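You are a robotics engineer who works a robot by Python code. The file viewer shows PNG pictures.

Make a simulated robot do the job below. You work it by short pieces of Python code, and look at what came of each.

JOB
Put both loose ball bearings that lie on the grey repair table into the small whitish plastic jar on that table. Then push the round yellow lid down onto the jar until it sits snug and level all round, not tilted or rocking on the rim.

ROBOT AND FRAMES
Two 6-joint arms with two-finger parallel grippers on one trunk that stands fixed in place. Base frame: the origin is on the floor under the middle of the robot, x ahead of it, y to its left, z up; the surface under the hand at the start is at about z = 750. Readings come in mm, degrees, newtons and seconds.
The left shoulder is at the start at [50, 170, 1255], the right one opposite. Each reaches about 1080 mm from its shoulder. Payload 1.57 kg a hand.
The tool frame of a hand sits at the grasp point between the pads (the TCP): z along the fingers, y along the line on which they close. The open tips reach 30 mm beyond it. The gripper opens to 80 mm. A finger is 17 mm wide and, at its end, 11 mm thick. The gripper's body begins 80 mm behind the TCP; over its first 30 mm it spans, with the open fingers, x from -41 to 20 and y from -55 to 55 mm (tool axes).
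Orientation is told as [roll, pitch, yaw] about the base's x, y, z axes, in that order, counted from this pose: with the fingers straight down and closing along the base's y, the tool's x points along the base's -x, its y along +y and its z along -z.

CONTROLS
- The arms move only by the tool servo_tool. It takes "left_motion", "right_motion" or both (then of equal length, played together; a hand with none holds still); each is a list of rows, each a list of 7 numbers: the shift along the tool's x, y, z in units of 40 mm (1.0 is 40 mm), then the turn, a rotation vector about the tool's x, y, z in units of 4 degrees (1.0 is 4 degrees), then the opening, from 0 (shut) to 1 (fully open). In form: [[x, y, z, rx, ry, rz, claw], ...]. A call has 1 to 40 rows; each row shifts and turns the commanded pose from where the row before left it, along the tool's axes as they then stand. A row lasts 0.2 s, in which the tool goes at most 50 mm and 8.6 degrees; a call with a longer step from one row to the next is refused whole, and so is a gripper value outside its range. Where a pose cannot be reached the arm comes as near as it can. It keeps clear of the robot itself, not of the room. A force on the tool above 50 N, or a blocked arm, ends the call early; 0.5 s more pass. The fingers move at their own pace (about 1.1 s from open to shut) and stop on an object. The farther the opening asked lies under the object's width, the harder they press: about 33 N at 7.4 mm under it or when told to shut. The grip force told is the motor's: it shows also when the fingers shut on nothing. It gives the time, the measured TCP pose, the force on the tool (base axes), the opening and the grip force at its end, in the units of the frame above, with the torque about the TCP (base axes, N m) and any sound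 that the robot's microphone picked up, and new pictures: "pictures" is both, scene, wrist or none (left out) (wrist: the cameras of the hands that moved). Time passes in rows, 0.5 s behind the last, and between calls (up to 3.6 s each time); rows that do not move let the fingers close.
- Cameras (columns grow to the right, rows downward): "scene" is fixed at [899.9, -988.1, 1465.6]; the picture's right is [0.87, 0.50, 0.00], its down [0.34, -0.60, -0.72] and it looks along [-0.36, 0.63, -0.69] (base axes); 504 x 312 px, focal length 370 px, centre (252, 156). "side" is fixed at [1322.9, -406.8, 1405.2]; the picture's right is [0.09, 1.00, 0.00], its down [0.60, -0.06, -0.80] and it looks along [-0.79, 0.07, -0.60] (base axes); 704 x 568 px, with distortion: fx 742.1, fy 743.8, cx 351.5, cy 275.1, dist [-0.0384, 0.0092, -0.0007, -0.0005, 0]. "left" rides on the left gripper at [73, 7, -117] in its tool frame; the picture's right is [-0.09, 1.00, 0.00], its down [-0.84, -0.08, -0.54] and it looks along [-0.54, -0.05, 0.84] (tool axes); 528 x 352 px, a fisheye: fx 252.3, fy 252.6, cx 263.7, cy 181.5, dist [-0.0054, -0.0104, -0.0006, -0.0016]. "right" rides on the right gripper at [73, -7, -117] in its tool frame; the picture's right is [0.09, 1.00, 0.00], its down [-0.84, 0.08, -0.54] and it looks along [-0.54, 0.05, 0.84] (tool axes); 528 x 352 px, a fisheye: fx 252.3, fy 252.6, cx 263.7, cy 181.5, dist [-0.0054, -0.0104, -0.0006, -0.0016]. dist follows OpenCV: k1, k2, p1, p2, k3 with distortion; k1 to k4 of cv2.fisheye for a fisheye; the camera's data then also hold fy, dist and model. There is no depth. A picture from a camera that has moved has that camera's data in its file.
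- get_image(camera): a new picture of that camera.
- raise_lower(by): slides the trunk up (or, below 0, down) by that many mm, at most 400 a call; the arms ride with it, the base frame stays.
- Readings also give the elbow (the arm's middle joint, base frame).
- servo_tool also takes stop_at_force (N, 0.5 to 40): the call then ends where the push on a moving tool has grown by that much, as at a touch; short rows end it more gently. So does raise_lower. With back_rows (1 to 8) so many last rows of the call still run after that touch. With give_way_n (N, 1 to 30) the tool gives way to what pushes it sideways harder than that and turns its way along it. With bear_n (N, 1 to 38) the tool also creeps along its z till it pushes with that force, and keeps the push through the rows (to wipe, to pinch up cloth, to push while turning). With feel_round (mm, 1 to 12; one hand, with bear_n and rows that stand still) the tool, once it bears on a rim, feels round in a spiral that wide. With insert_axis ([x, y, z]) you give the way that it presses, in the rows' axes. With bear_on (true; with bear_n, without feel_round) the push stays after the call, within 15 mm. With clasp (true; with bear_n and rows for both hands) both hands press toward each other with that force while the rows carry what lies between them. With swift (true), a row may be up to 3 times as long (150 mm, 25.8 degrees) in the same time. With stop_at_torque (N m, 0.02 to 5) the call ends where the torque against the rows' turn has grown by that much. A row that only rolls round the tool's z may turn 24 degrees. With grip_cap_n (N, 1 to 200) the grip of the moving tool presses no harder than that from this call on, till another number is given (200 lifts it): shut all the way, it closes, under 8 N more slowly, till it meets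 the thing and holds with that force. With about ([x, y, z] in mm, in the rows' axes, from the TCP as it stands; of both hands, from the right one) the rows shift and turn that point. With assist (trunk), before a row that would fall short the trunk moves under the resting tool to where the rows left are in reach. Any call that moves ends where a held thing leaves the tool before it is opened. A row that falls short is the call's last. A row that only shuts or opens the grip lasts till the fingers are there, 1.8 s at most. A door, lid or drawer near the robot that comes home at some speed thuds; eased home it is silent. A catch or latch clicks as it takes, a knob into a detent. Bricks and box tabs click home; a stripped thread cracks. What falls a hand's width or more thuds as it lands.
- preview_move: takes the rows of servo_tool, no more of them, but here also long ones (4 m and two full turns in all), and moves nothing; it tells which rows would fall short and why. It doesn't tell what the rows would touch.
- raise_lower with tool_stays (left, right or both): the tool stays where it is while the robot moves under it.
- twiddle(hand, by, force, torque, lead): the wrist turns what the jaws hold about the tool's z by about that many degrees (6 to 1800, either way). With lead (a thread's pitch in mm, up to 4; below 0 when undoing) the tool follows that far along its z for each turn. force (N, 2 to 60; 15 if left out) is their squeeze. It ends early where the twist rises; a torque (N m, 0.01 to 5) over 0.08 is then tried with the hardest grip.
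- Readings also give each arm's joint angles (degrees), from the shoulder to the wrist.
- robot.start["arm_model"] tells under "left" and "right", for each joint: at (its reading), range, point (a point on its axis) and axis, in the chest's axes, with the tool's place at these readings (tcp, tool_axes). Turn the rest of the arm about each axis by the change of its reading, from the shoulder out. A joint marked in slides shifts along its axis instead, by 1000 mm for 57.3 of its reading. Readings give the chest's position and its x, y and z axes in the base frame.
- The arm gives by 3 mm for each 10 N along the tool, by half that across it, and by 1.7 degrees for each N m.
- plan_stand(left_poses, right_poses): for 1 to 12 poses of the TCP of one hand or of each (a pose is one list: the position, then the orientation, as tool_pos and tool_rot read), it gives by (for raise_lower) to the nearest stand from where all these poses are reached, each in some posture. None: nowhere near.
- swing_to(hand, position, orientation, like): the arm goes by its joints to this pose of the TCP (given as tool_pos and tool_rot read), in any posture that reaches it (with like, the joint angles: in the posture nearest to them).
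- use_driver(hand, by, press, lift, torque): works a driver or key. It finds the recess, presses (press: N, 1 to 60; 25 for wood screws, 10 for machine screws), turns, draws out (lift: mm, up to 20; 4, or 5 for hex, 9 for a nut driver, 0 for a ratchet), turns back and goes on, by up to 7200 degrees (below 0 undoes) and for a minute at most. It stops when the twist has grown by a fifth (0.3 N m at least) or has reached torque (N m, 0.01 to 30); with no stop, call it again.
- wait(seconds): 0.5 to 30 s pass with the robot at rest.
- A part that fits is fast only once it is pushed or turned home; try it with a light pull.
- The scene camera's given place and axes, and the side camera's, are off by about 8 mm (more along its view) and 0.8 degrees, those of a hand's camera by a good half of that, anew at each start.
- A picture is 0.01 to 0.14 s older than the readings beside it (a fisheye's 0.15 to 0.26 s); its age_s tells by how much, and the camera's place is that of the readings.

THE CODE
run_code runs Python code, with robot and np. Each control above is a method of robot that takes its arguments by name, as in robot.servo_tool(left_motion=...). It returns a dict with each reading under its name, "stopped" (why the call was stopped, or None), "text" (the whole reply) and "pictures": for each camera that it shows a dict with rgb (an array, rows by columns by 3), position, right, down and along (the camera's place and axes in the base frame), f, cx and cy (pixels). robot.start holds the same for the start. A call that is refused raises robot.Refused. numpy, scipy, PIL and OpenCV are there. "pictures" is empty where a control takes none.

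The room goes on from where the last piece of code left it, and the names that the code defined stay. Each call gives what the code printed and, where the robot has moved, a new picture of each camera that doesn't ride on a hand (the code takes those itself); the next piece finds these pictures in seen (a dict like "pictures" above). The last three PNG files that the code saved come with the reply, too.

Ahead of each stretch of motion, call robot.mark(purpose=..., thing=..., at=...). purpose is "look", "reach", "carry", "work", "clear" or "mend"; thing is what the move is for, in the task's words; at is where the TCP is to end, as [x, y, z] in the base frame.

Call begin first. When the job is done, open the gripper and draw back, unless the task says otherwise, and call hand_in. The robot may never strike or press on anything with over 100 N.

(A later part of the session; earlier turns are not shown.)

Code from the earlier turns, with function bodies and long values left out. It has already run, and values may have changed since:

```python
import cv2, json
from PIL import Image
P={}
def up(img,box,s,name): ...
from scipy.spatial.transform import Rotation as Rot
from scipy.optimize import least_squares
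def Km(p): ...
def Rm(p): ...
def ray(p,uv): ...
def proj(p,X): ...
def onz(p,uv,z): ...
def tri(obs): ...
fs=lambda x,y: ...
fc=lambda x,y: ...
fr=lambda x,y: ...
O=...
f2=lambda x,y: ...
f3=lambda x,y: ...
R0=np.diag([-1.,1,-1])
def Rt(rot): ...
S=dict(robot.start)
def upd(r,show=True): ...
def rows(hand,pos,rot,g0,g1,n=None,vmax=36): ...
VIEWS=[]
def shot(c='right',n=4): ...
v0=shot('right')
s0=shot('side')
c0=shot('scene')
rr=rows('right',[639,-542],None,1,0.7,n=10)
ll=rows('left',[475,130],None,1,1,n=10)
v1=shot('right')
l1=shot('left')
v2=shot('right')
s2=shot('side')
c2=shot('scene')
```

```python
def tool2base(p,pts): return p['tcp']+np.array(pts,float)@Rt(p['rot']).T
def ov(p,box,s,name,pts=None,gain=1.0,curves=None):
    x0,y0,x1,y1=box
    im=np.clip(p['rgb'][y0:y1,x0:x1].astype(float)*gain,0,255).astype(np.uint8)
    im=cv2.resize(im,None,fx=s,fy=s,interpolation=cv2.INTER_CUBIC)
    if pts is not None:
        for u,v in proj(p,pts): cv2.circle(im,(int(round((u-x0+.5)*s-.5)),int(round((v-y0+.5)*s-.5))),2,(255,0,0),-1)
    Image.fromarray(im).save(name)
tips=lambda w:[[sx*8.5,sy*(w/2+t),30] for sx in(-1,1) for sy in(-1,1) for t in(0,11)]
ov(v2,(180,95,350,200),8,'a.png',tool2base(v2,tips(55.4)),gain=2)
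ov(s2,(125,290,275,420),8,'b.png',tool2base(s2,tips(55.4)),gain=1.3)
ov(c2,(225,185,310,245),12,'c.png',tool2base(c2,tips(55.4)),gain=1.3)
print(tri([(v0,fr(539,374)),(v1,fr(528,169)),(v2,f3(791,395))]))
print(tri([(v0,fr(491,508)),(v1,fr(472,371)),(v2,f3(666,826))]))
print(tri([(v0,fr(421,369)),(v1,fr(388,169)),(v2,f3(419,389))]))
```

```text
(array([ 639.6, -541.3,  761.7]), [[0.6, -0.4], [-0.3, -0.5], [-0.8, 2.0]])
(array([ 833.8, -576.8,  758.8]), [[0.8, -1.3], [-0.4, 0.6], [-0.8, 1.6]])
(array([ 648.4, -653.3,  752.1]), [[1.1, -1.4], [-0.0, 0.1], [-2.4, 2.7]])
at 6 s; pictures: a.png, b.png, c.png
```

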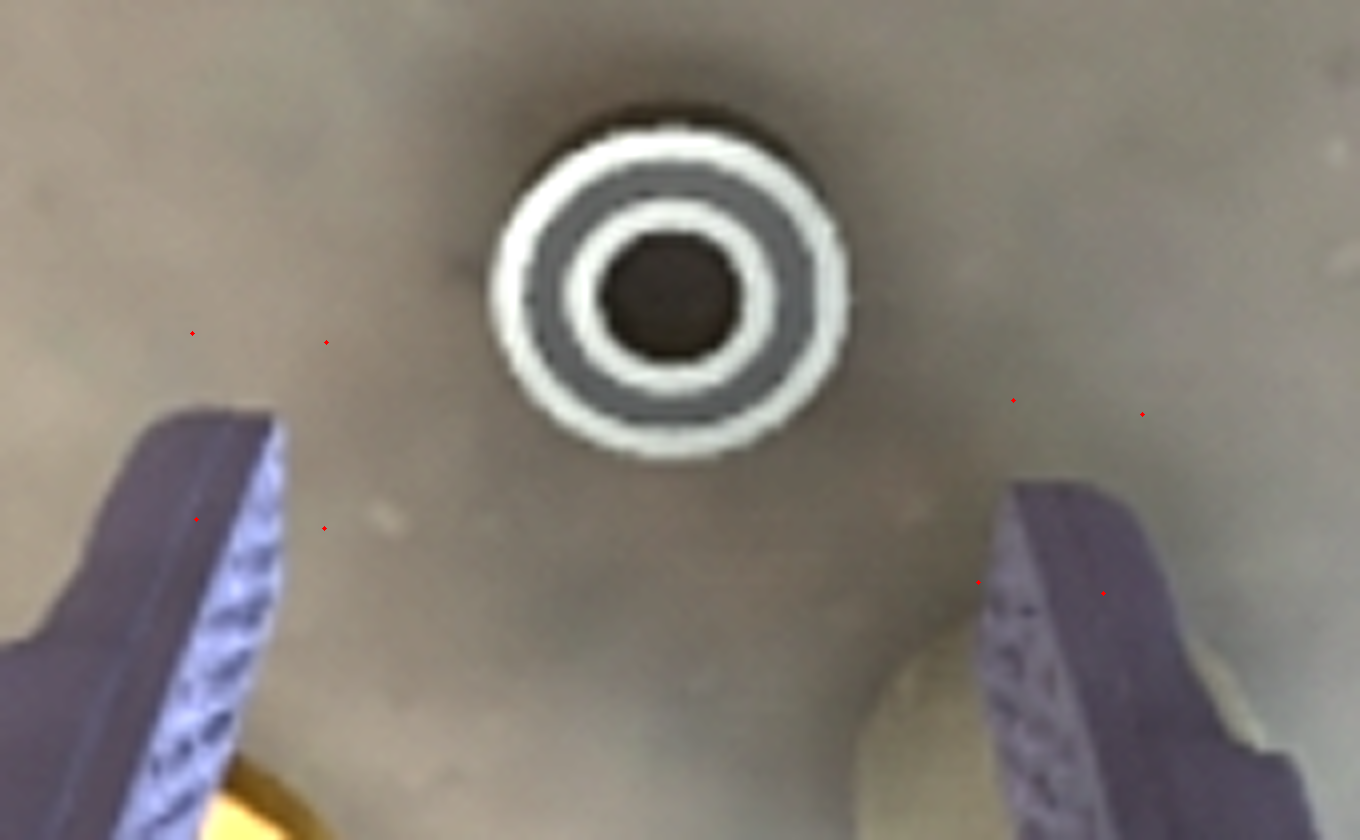

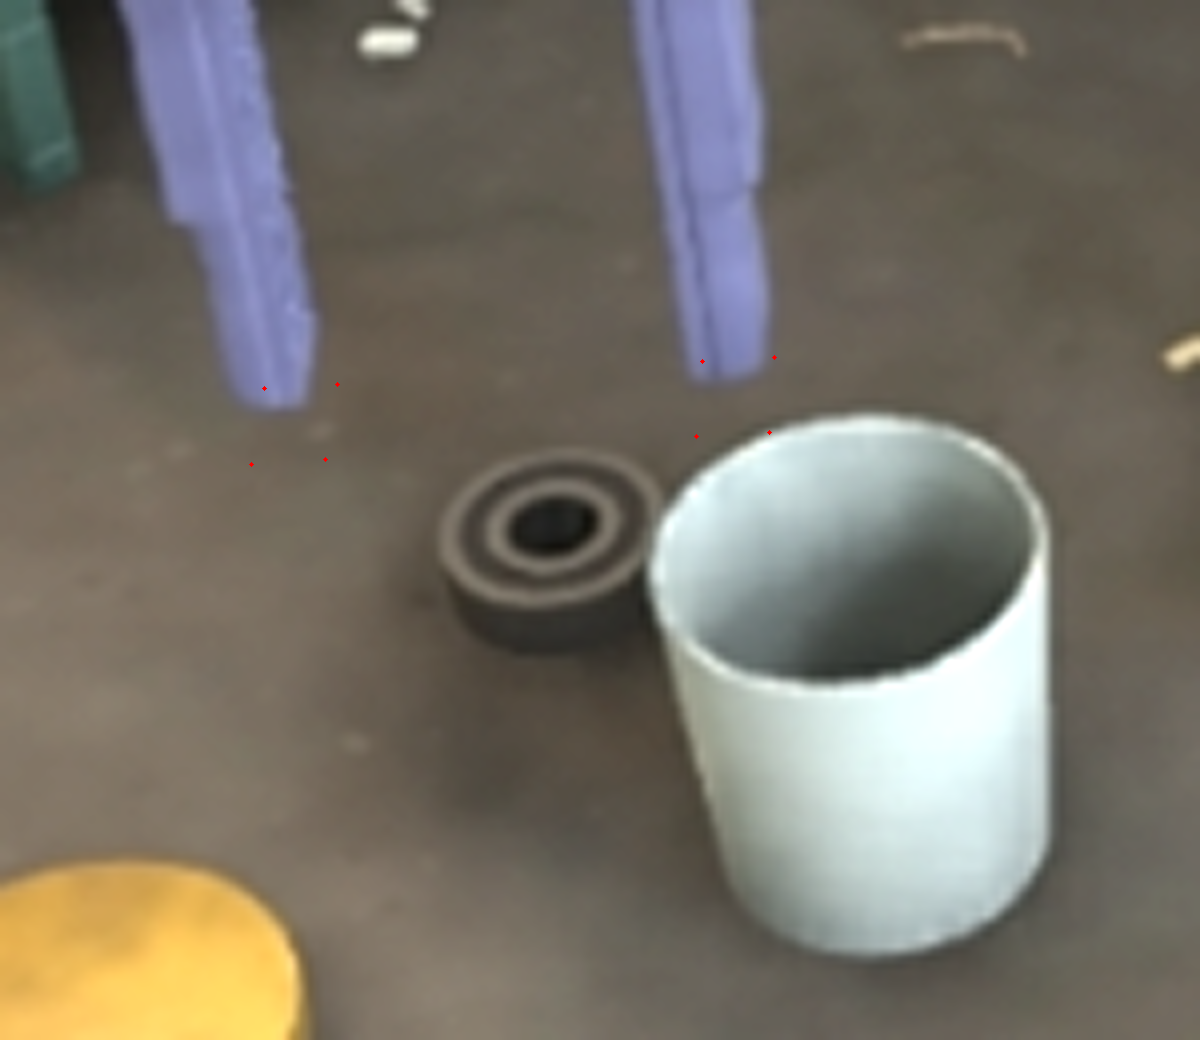

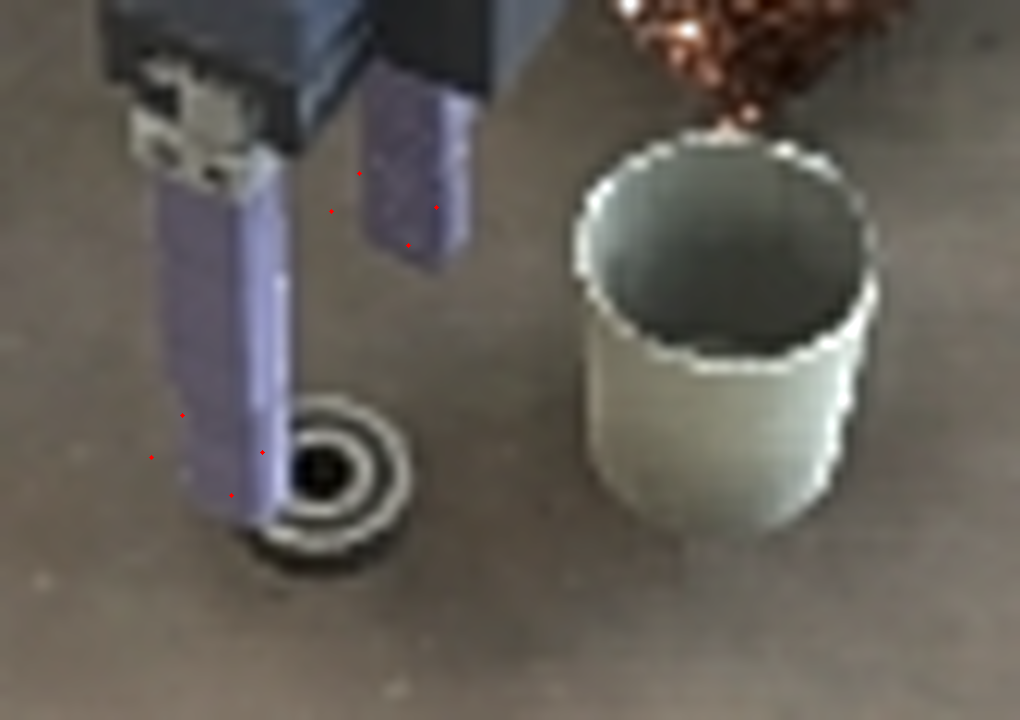

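```python
def cr(box,s): return lambda x,y:(box[0]+(x+.5)/s-.5,box[1]+(y+.5)/s-.5)
def corr(p,c):
    q=dict(p);R=Rm(p);q['position']=p['position']+R.T@c[:3]
    R2=Rot.from_rotvec(np.radians(c[3:6])).as_matrix()@R
    q['right'],q['down'],q['along']=R2;return q
OBS=[] # view,name,uv,sigma
for k,o in O.items():
    OBS+=[(s0,k,o[0],.4),(c0,k,o[1],.3),(v0,k,o[2],.5)]
for k,b in [('b1',(528,169)),('b2',(472,371)),('lid',(447,273)),('jar',(592,268)),('c1',(388,169)),('c2',(663,131))]: OBS.append((v1,k,fr(*b),.5))
A=cr((180,95),8);B=cr((125,290),8);C=cr((225,185),12)
OBS+=[(v2,'b1',A(671,296),.6),(v2,'b2',f3(666,826),.6),(v2,'c1',f3(419,389),.8),(v2,'c2',f3(1164,289),.8),(v0,'c1',fr(421,369),.6),
      (s0,'c1',fs(119,258),.6),(s0,'c2',fs(979,65),.6),(c0,'c2',fc(211,51),.4),(c0,'c1',f3(687,797),.5)]
TOBS=[(v2,(1,-27.7),A(277,413),.6),(v2,(1,27.7),A(1010,483),.6),(s2,(-1,-27.7),B(306,408),.6),(s2,(-1,27.7),B(690,381),.6),(c2,(1,27.7),C(365,240),.6),(c2,(-1,27.7),C(440,272),.6),
      (s0,(-1,-40),f2(243,228),1),(s0,(-1,40),f2(373,225),1)]
X0={'b1':[640,-541,761],'b2':[831,-577,761],'lid':[735,-602,762],'jar':[699,-490,812],'c1':[648,-653,752],'c2':[590,-440,752]}
def BA(verbose=True):
    global CAL,PT,HW
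    names=sorted({o[1] for o in OBS});ci={'right':0,'side':1,'scene':2}
    def res(x,det=False):
        cal=x[:18].reshape(3,6);hw=x[18];pts=dict(zip(names,x[19:].reshape(-1,3)));r=[]
        for p,k,uv,sg in OBS: r.append((proj(corr(p,cal[ci[p['cam']]]),pts[k])[0]-uv)/sg)
        for p,(sx,y),uv,sg in TOBS: r.append((proj(corr(p,cal[ci[p['cam']]]),tool2base(p,[sx*hw,y,30]))[0]-uv)/sg)
        if det: return np.array(r)
        r+=[cal[0]/[3,3,4,.5,.5,.5],cal[1]/[6,6,10,.8,.8,.8],cal[2]/[6,6,10,.8,.8,.8],[(hw-8)/.7]]
        return np.concatenate(r)
    x0=np.r_[np.zeros(18),8,np.ravel([X0[k] for k in names])]
    s=least_squares(res,x0,loss='soft_l1',f_scale=2,diff_step=None)
    sd=np.sqrt(np.diag(np.linalg.inv(s.jac.T@s.jac)))
    CAL={k:s.x[6*i:6*i+6] for k,i in ci.items()};PT=dict(zip(names,s.x[19:].reshape(-1,3)));HW=s.x[18]
    if verbose:
        for k in CAL: print(k,CAL[k].round(2))
        for i,k in enumerate(names): print(k,PT[k].round(1),sd[19+3*i:22+3*i].round(1))
        print('hw',HW,'res',np.linalg.norm(res(s.x,True),axis=1).round(1))
BA()
cc=lambda p:corr(p,CAL[p['cam']])
def circ(c,r,n=36): 
    a=np.linspace(0,2*np.pi,n,endpoint=False);return np.array(c)+np.c_[r*np.cos(a),r*np.sin(a),0*a]
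print('bearing d',np.linalg.norm(np.diff(onz(cc(v2),[A(491,293),A(851,293)],PT['b1'][2]),axis=0)))
pts=np.r_[circ(PT['jar'],28),circ([*PT['jar'][:2],750],26),circ(PT['b1'],17.5),circ([*PT['b1'][:2],750],17.5),circ(PT['lid'],30.5),circ([*PT['lid'][:2],750],30.5)]
ov(cc(s2),(95,325,275,455),8,'b.png',pts)
```

```text
right [ 0.91 -4.51  1.72 -0.66 -0.33  0.38]
side [3.27 3.97 6.25 0.29 0.15 0.12]
scene [-1.24  0.91  8.96 -0.36  0.32 -0.61]
b1 [ 632.6 -539.4  757.3] [0.6 0.6 1. ]
b2 [ 823.3 -573.1  754.9] [0.9 0.8 1.3]
c1 [ 641.5 -650.7  747.9] [0.7 0.8 1.3]
c2 [ 589.2 -437.9  747.9] [0.8 0.9 1.3]
jar [ 692.4 -486.5  804. ] [0.7 0.6 1. ]
lid [ 727.5 -599.   754.5] [0.8 0.7 1.2]
hw 8.449891332274188 res [0.3 0.6 1.3 0.7 0.9 1.2 0.3 0.1 0.6 0.4 0.7 0.8 0.2 0.3 0.6 0.2 1.1 1.3
 0.3 1.9 2.4 1.8 1.5 0.2 0.6 0.1 0.8 5.  3.1 1.3 1.8 0.5 0.9 0.5 1. ]
bearing d 35.16545715992669
at 6 s; pictures: b.png
```

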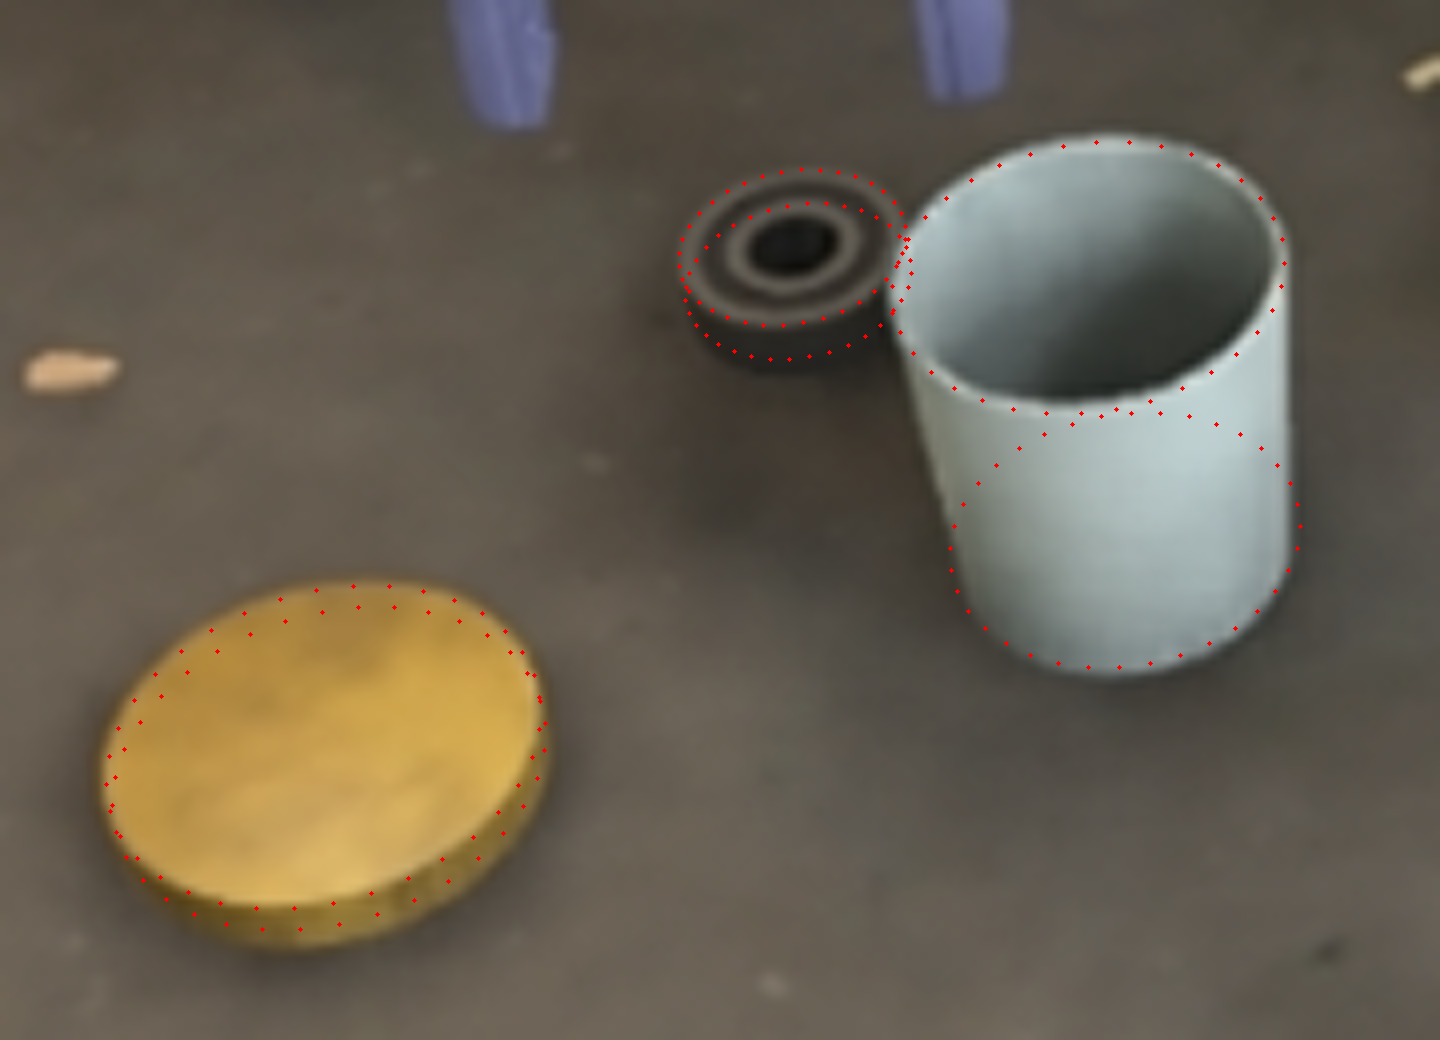

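```python
ov(cc(v0),(170,125,350,195),8,'a.png',tool2base(v0,tips(79.9)),gain=2)
ov(cc(s0),(90,60,210,130),10,'b.png',tool2base(s0,tips(79.9)),gain=1.3)
ov(cc(c0),(125,85,200,150),14,'c.png',tool2base(c0,tips(79.9)),gain=1.3)
```

```text
at 6 s; pictures: a.png, b.png, c.png
```

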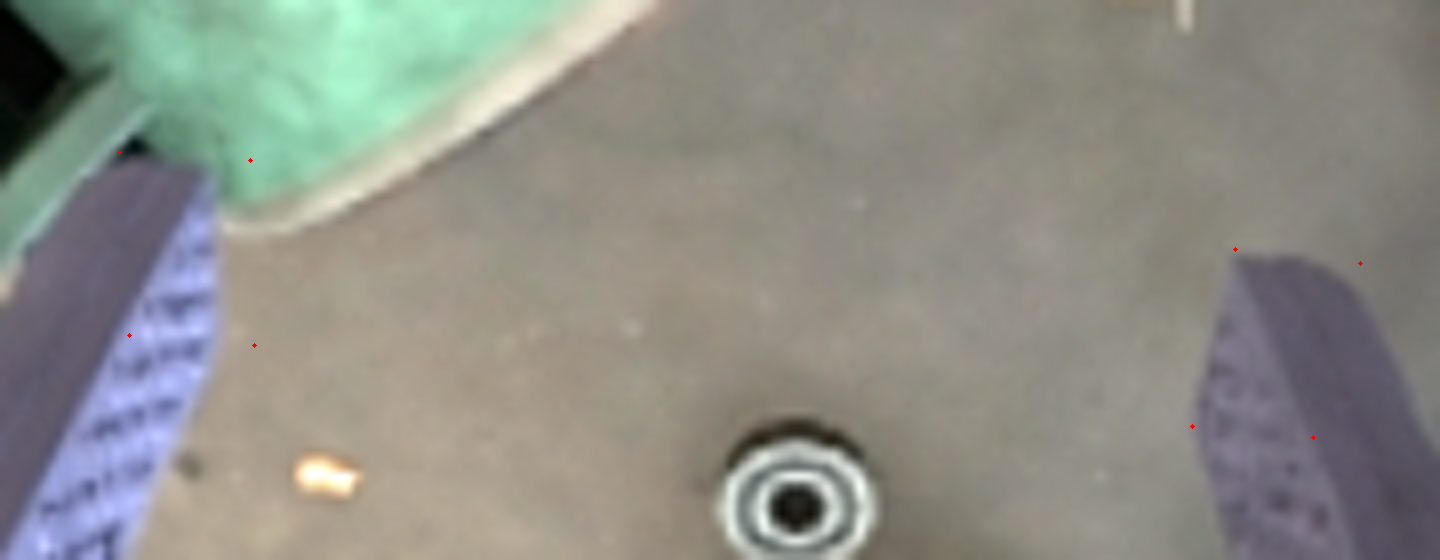

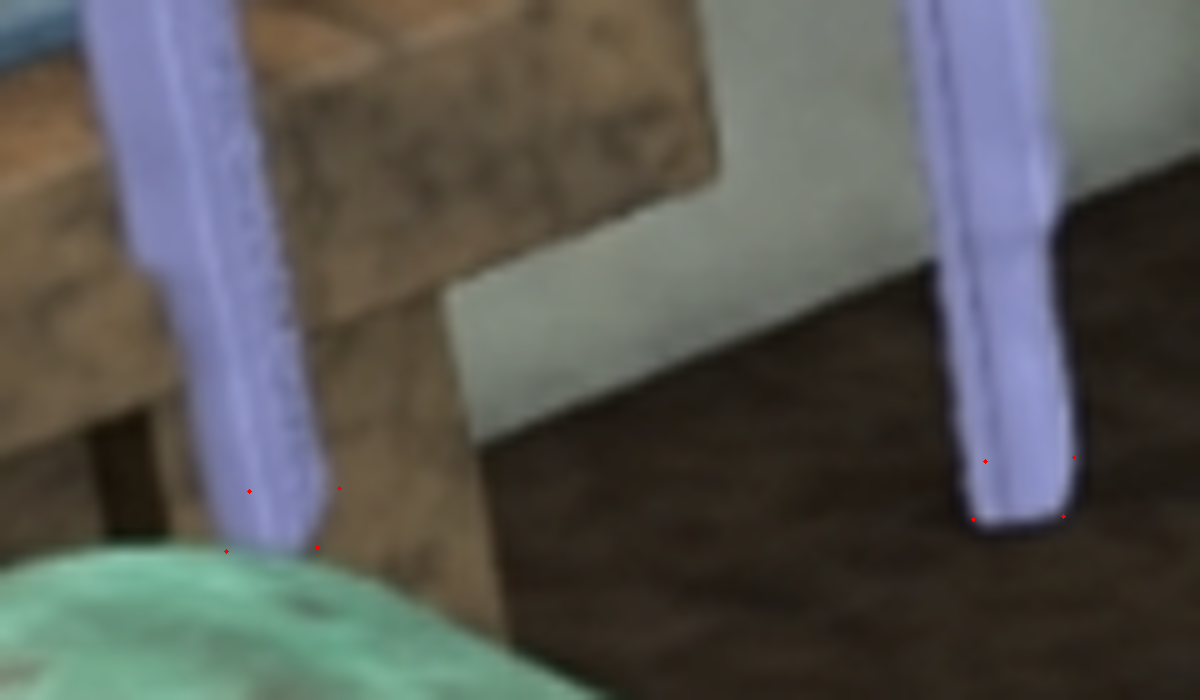

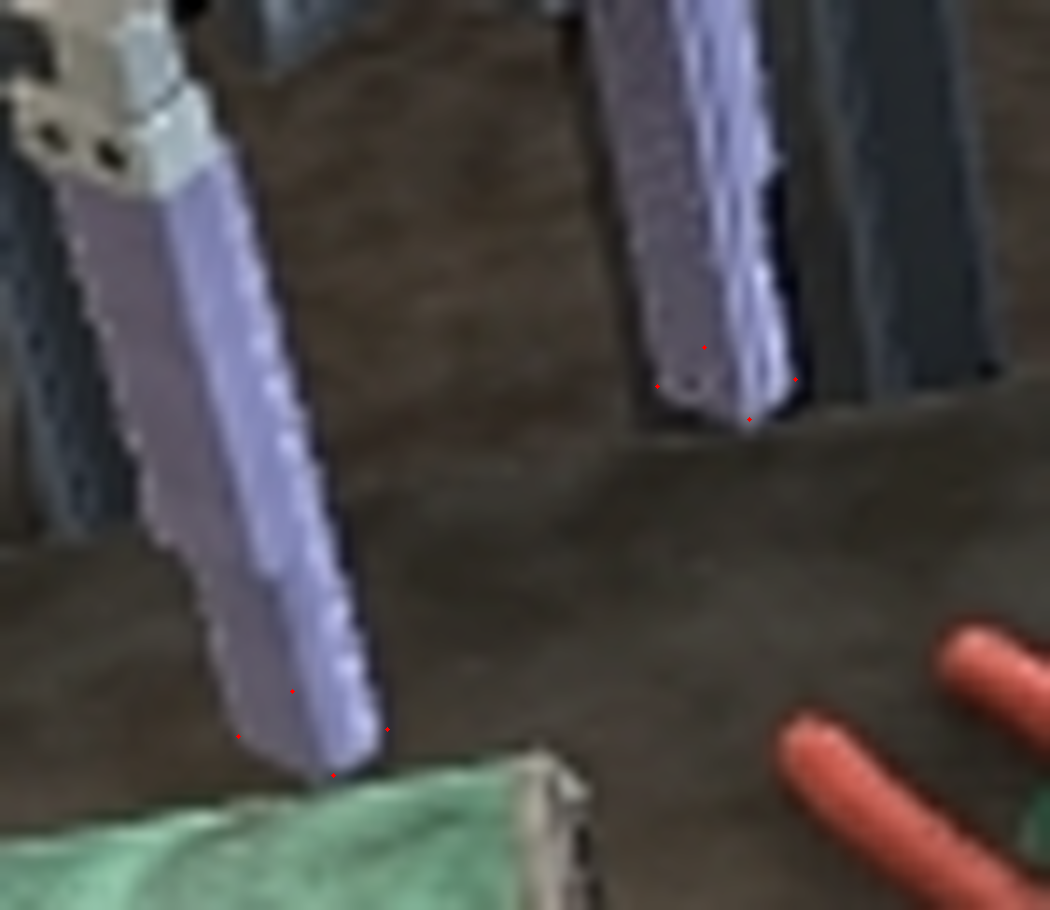

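```python
A0=cr((170,125),8);B0=cr((90,60),10);C0=cr((125,85),14)
g=1.6
TOBS=[(v2,(1,-27.7-g),A(277,413),.6),(v2,(1,27.7+g),A(1010,483),.6),(s2,(-1,-27.7-g),B(304,408),.6),(s2,(-1,27.7+g),B(692,381),.6),(c2,(1,27.7+g),C(365,240),.6),(c2,(-1,27.7+g),C(440,272),.6),
      (s0,(-1,-40-g),B0(302,555),.8),(s0,(-1,40+g),B0(977,527),.6),(s0,(1,-40-g),B0(330,490),1),(c0,(1,40+g),C0(657,390),.6),(c0,(-1,40+g),C0(748,426),.6),
      (v0,(1,-40-g),A0(210,168),.6),(v0,(1,40+g),A0(1236,256),.6),(v0,(-1,40+g),A0(1194,425),1.5)]
BA()
```

```text
right [ 1.85 -4.45  0.38 -0.63 -0.27  0.34]
side [3.4  3.54 3.96 0.29 0.1  0.12]
scene [ 0.67 -0.1   7.68 -0.36  0.39 -0.79]
b1 [ 632.4 -538.7  757.5] [0.5 0.4 0.8]
b2 [ 823.6 -572.8  755.2] [0.8 0.7 1. ]
c1 [ 641.2 -650.4  748.2] [0.7 0.7 1.1]
c2 [ 588.9 -437.   748.1] [0.7 0.8 1.2]
jar [ 692.5 -485.8  804.4] [0.6 0.5 0.9]
lid [ 727.6 -598.6  754.8] [0.7 0.6 1. ]
hw 8.229825540235774 res [0.3 0.8 1.  0.7 0.7 1.4 0.4 0.2 0.8 0.3 0.7 1.  0.1 0.5 0.9 0.5 1.1 1.3
 0.1 1.7 2.2 1.4 1.7 0.4 0.4 0.3 0.9 1.1 1.7 1.9 0.7 0.8 0.9 0.1 1.  1.
 0.4 0.3 3.3 1.  0.5]
at 6 s; pictures: none, as the robot has not moved
```

```python
robot.mark(purpose='reach',thing='ball bearing next to the jar',at=[632.5,-538.7,779])
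upd(robot.servo_tool(right_motion=rows('right',[632.7,-538.7],None,.7,.7,n=2)),False)
r=upd(robot.raise_lower(by=779-S['right_tool_pos'][2],stop_at_force=5))
v3=shot('right');s3=shot('side');c3=shot('scene')
ov(cc(v3),(180,105,350,210),8,'a.png',np.r_[tool2base(v3,tips(58.6)),circ(PT['b1'],17.5)],gain=2)
ov(cc(s3),(125,290,275,420),8,'b.png',tool2base(s3,tips(58.6)),gain=1.3)
ov(cc(c3),(225,185,310,255),12,'c.png',tool2base(c3,tips(58.6)),gain=1.3)
```

```text
time_s: 10.5
left_tool_pos: [474.1, 131.3, 780.6]
left_tool_rot: [0.2, 0.0, 0.0]
right_tool_pos: [632.6, -537.2, 780.0]
right_tool_rot: [0.0, 0.0, 0.0]
right_wrist_force: [0.1, 0.5, 2.5]
right_moment: [-0.03, 0.03, -0.04]
right_width: 55.4
right_finger_force: 0.1
right_joint angles: [32.3, 0.0, 8.3, 8.3, 0.0, -90.0, -32.3]
trunk travel left (down, up): [-506.0, 464.0]
chest position: [0.7, -0.5, 998.9]
stopped: the force on the tool changed by as much as was asked; the commanded pose is now the measured one
at 10 s; pictures: scene, side, a.png, b.png, c.png
```

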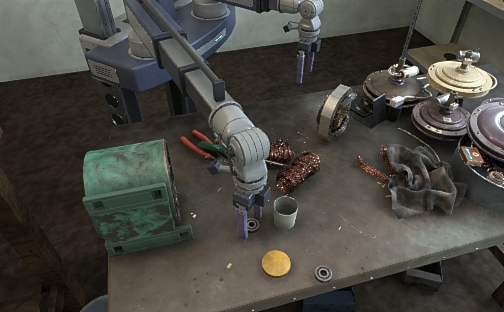

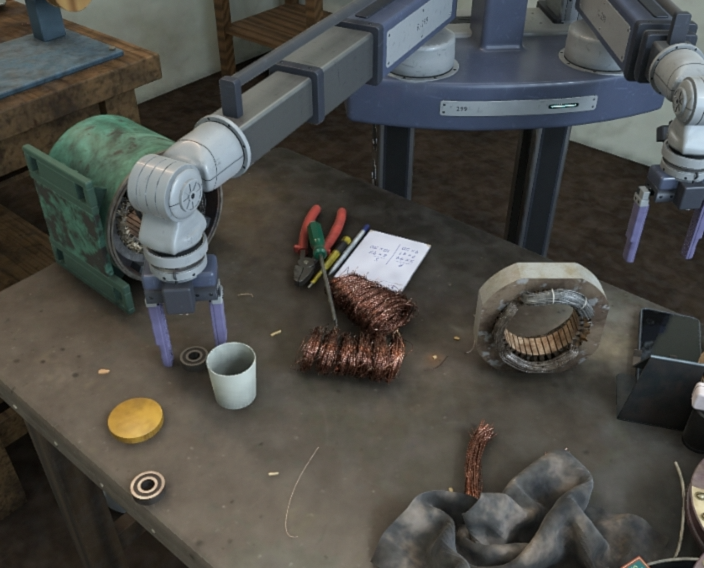

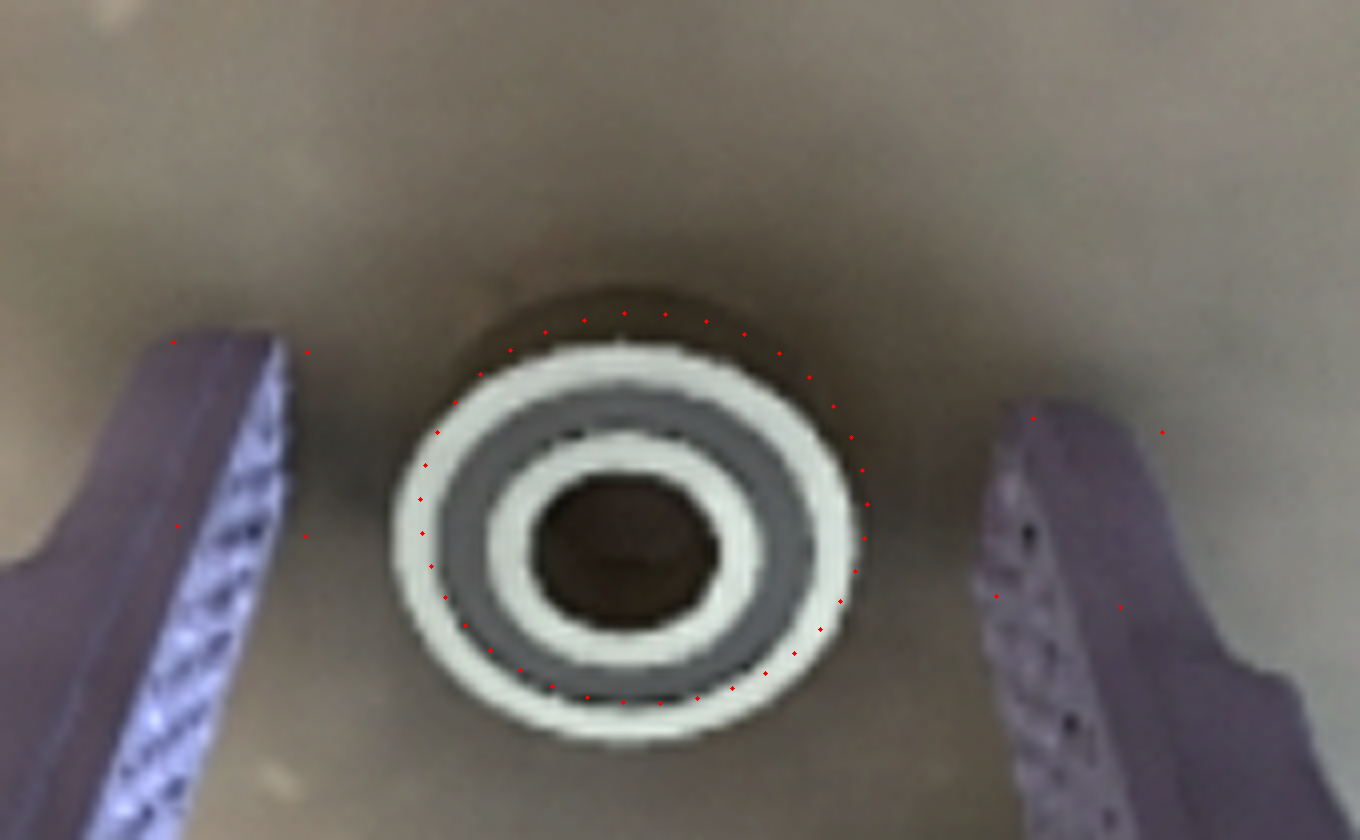

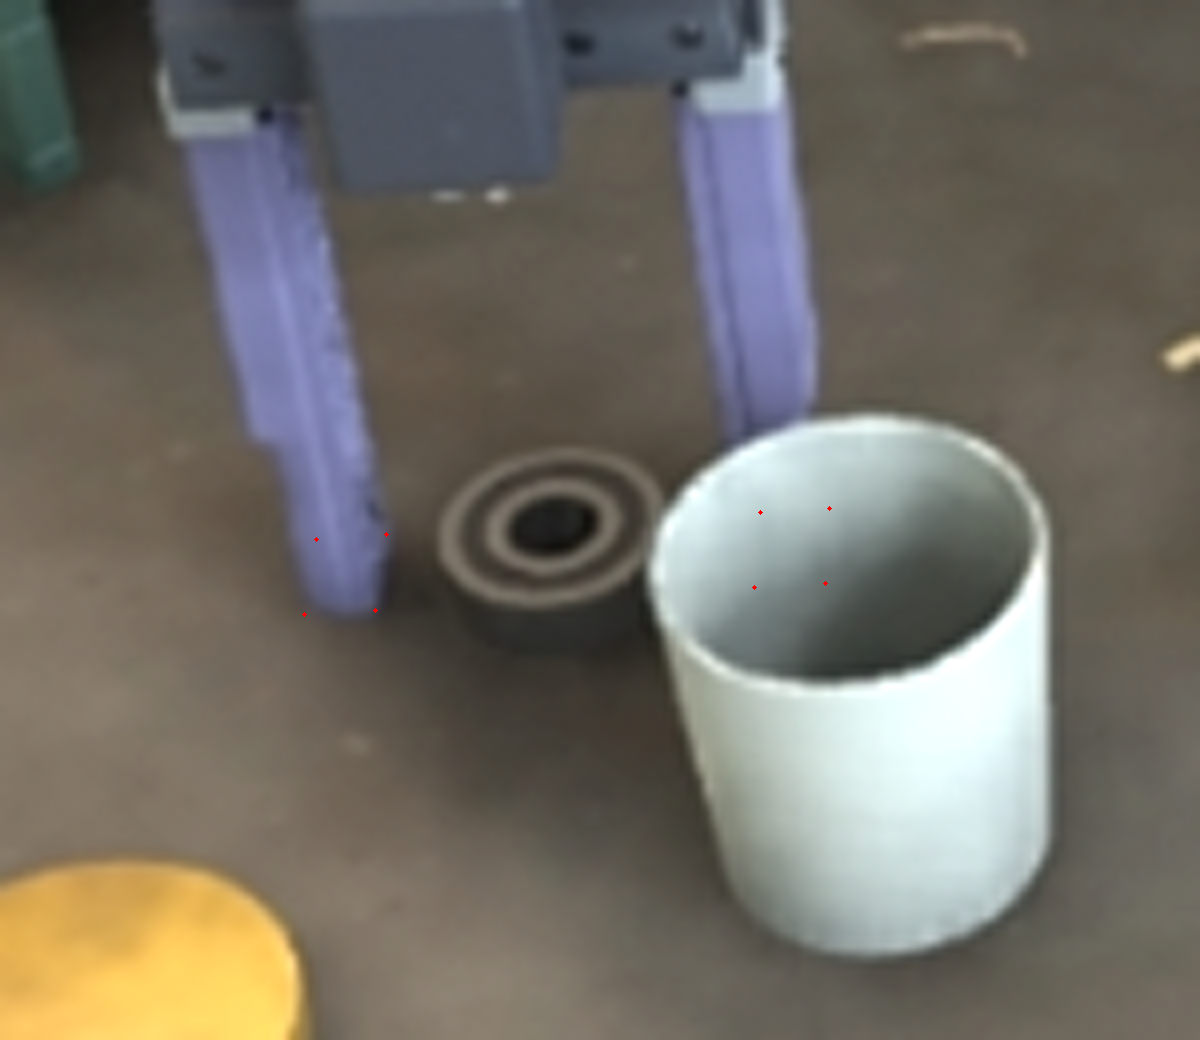

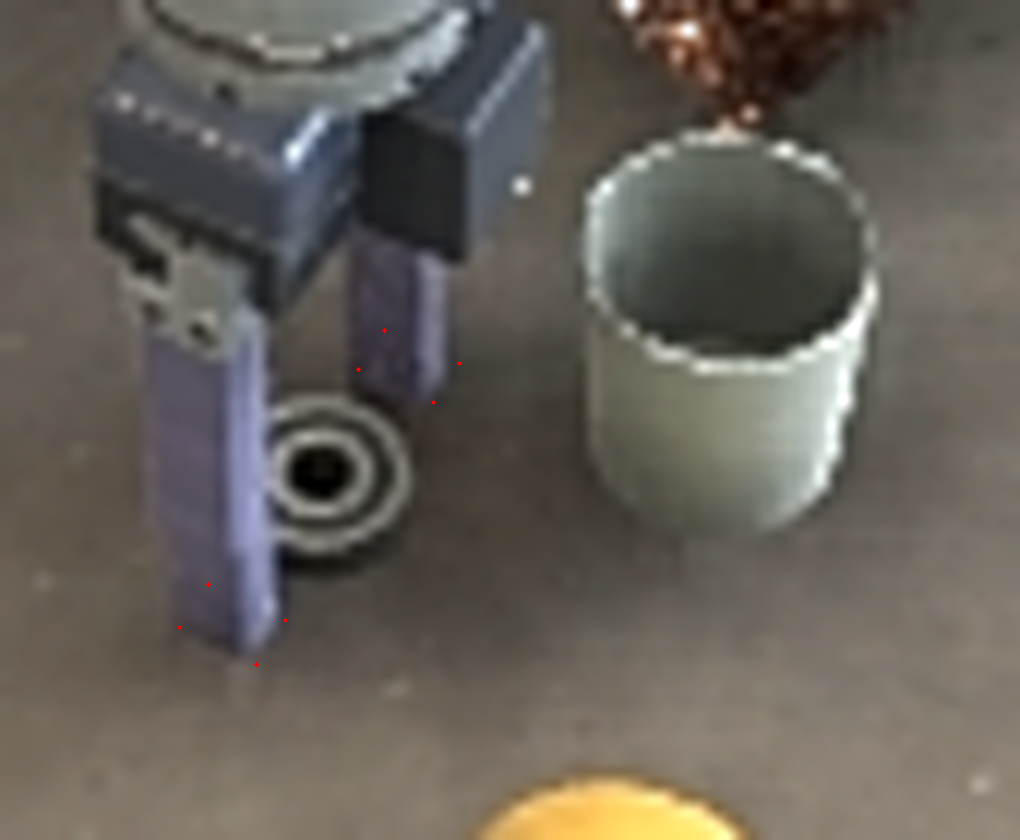

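```python
r=robot.get_image(camera='right');print(r.keys(),r['text'])
for v in (v0,v1,v2,v3): print(v['position']-v['tcp'])
upd(robot.raise_lower(by=2),False)
r=upd(robot.servo_tool(right_motion=[[0,0,0,0,0,0,0]],grip_cap_n=15))
v4=shot('right')
if 28<r['right_width']<40:
    robot.mark(purpose='carry',thing='first ball bearing, into the jar',at=[695,-487,840])
    upd(robot.raise_lower(by=78))
v5=shot('right');s5=shot('side');c5=shot('scene')
ov(cc(v4),(180,105,350,210),8,'a.png',gain=2)
ov(cc(v5),(180,105,380,260),7,'b.png',gain=2)
ov(cc(s5),(125,270,275,420),8,'c.png',gain=1.3)
```

```text
dict_keys(['stopped', 'text', 'taken', 'pictures']) taken
[-73.   -7.2 118.9]
[-73.1  -7.4 117.6]
[-72.8  -5.9 117.8]
[-73.8  -8.7 117.6]
time_s: 13.3
left_tool_pos: [473.8, 131.2, 782.5]
left_tool_rot: [0.2, 0.0, 0.0]
right_tool_pos: [630.8, -537.8, 781.3]
right_tool_rot: [0.2, 0.0, 0.0]
right_wrist_force: [-0.2, -1.0, 0.1]
right_mean force: [0.18, -0.25, 0.08]
right_moment: [-0.06, -0.02, -0.04]
right_width: 34.2
right_finger_force: 13.0
right_joint angles: [32.4, 0.0, 8.3, 8.3, 0.1, -90.1, -32.4]
right joints allow a turn about the tool's z of: [200.0, -140.0]
trunk travel left (down, up): [-508.0, 462.0]
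chest position: [1.0, -0.5, 1001.4]
time_s: 14.6
left_tool_pos: [474.9, 130.0, 861.1]
left_tool_rot: [0.2, 0.0, 0.0]
right_tool_pos: [631.4, -538.5, 860.9]
right_tool_rot: [0.2, 0.1, 0.0]
right_wrist_force: [-0.5, 0.3, 0.7]
right_moment: [0.01, 0.0, -0.03]
right_width: 34.2
right_finger_force: 13.2
right_joint angles: [32.4, 0.0, 8.3, 8.3, 0.1, -90.2, -32.4]
trunk travel left (down, up): [-586.0, 384.0]
chest position: [0.4, -0.5, 1081.4]
at 15 s; pictures: scene, side, a.png, b.png, c.png
```

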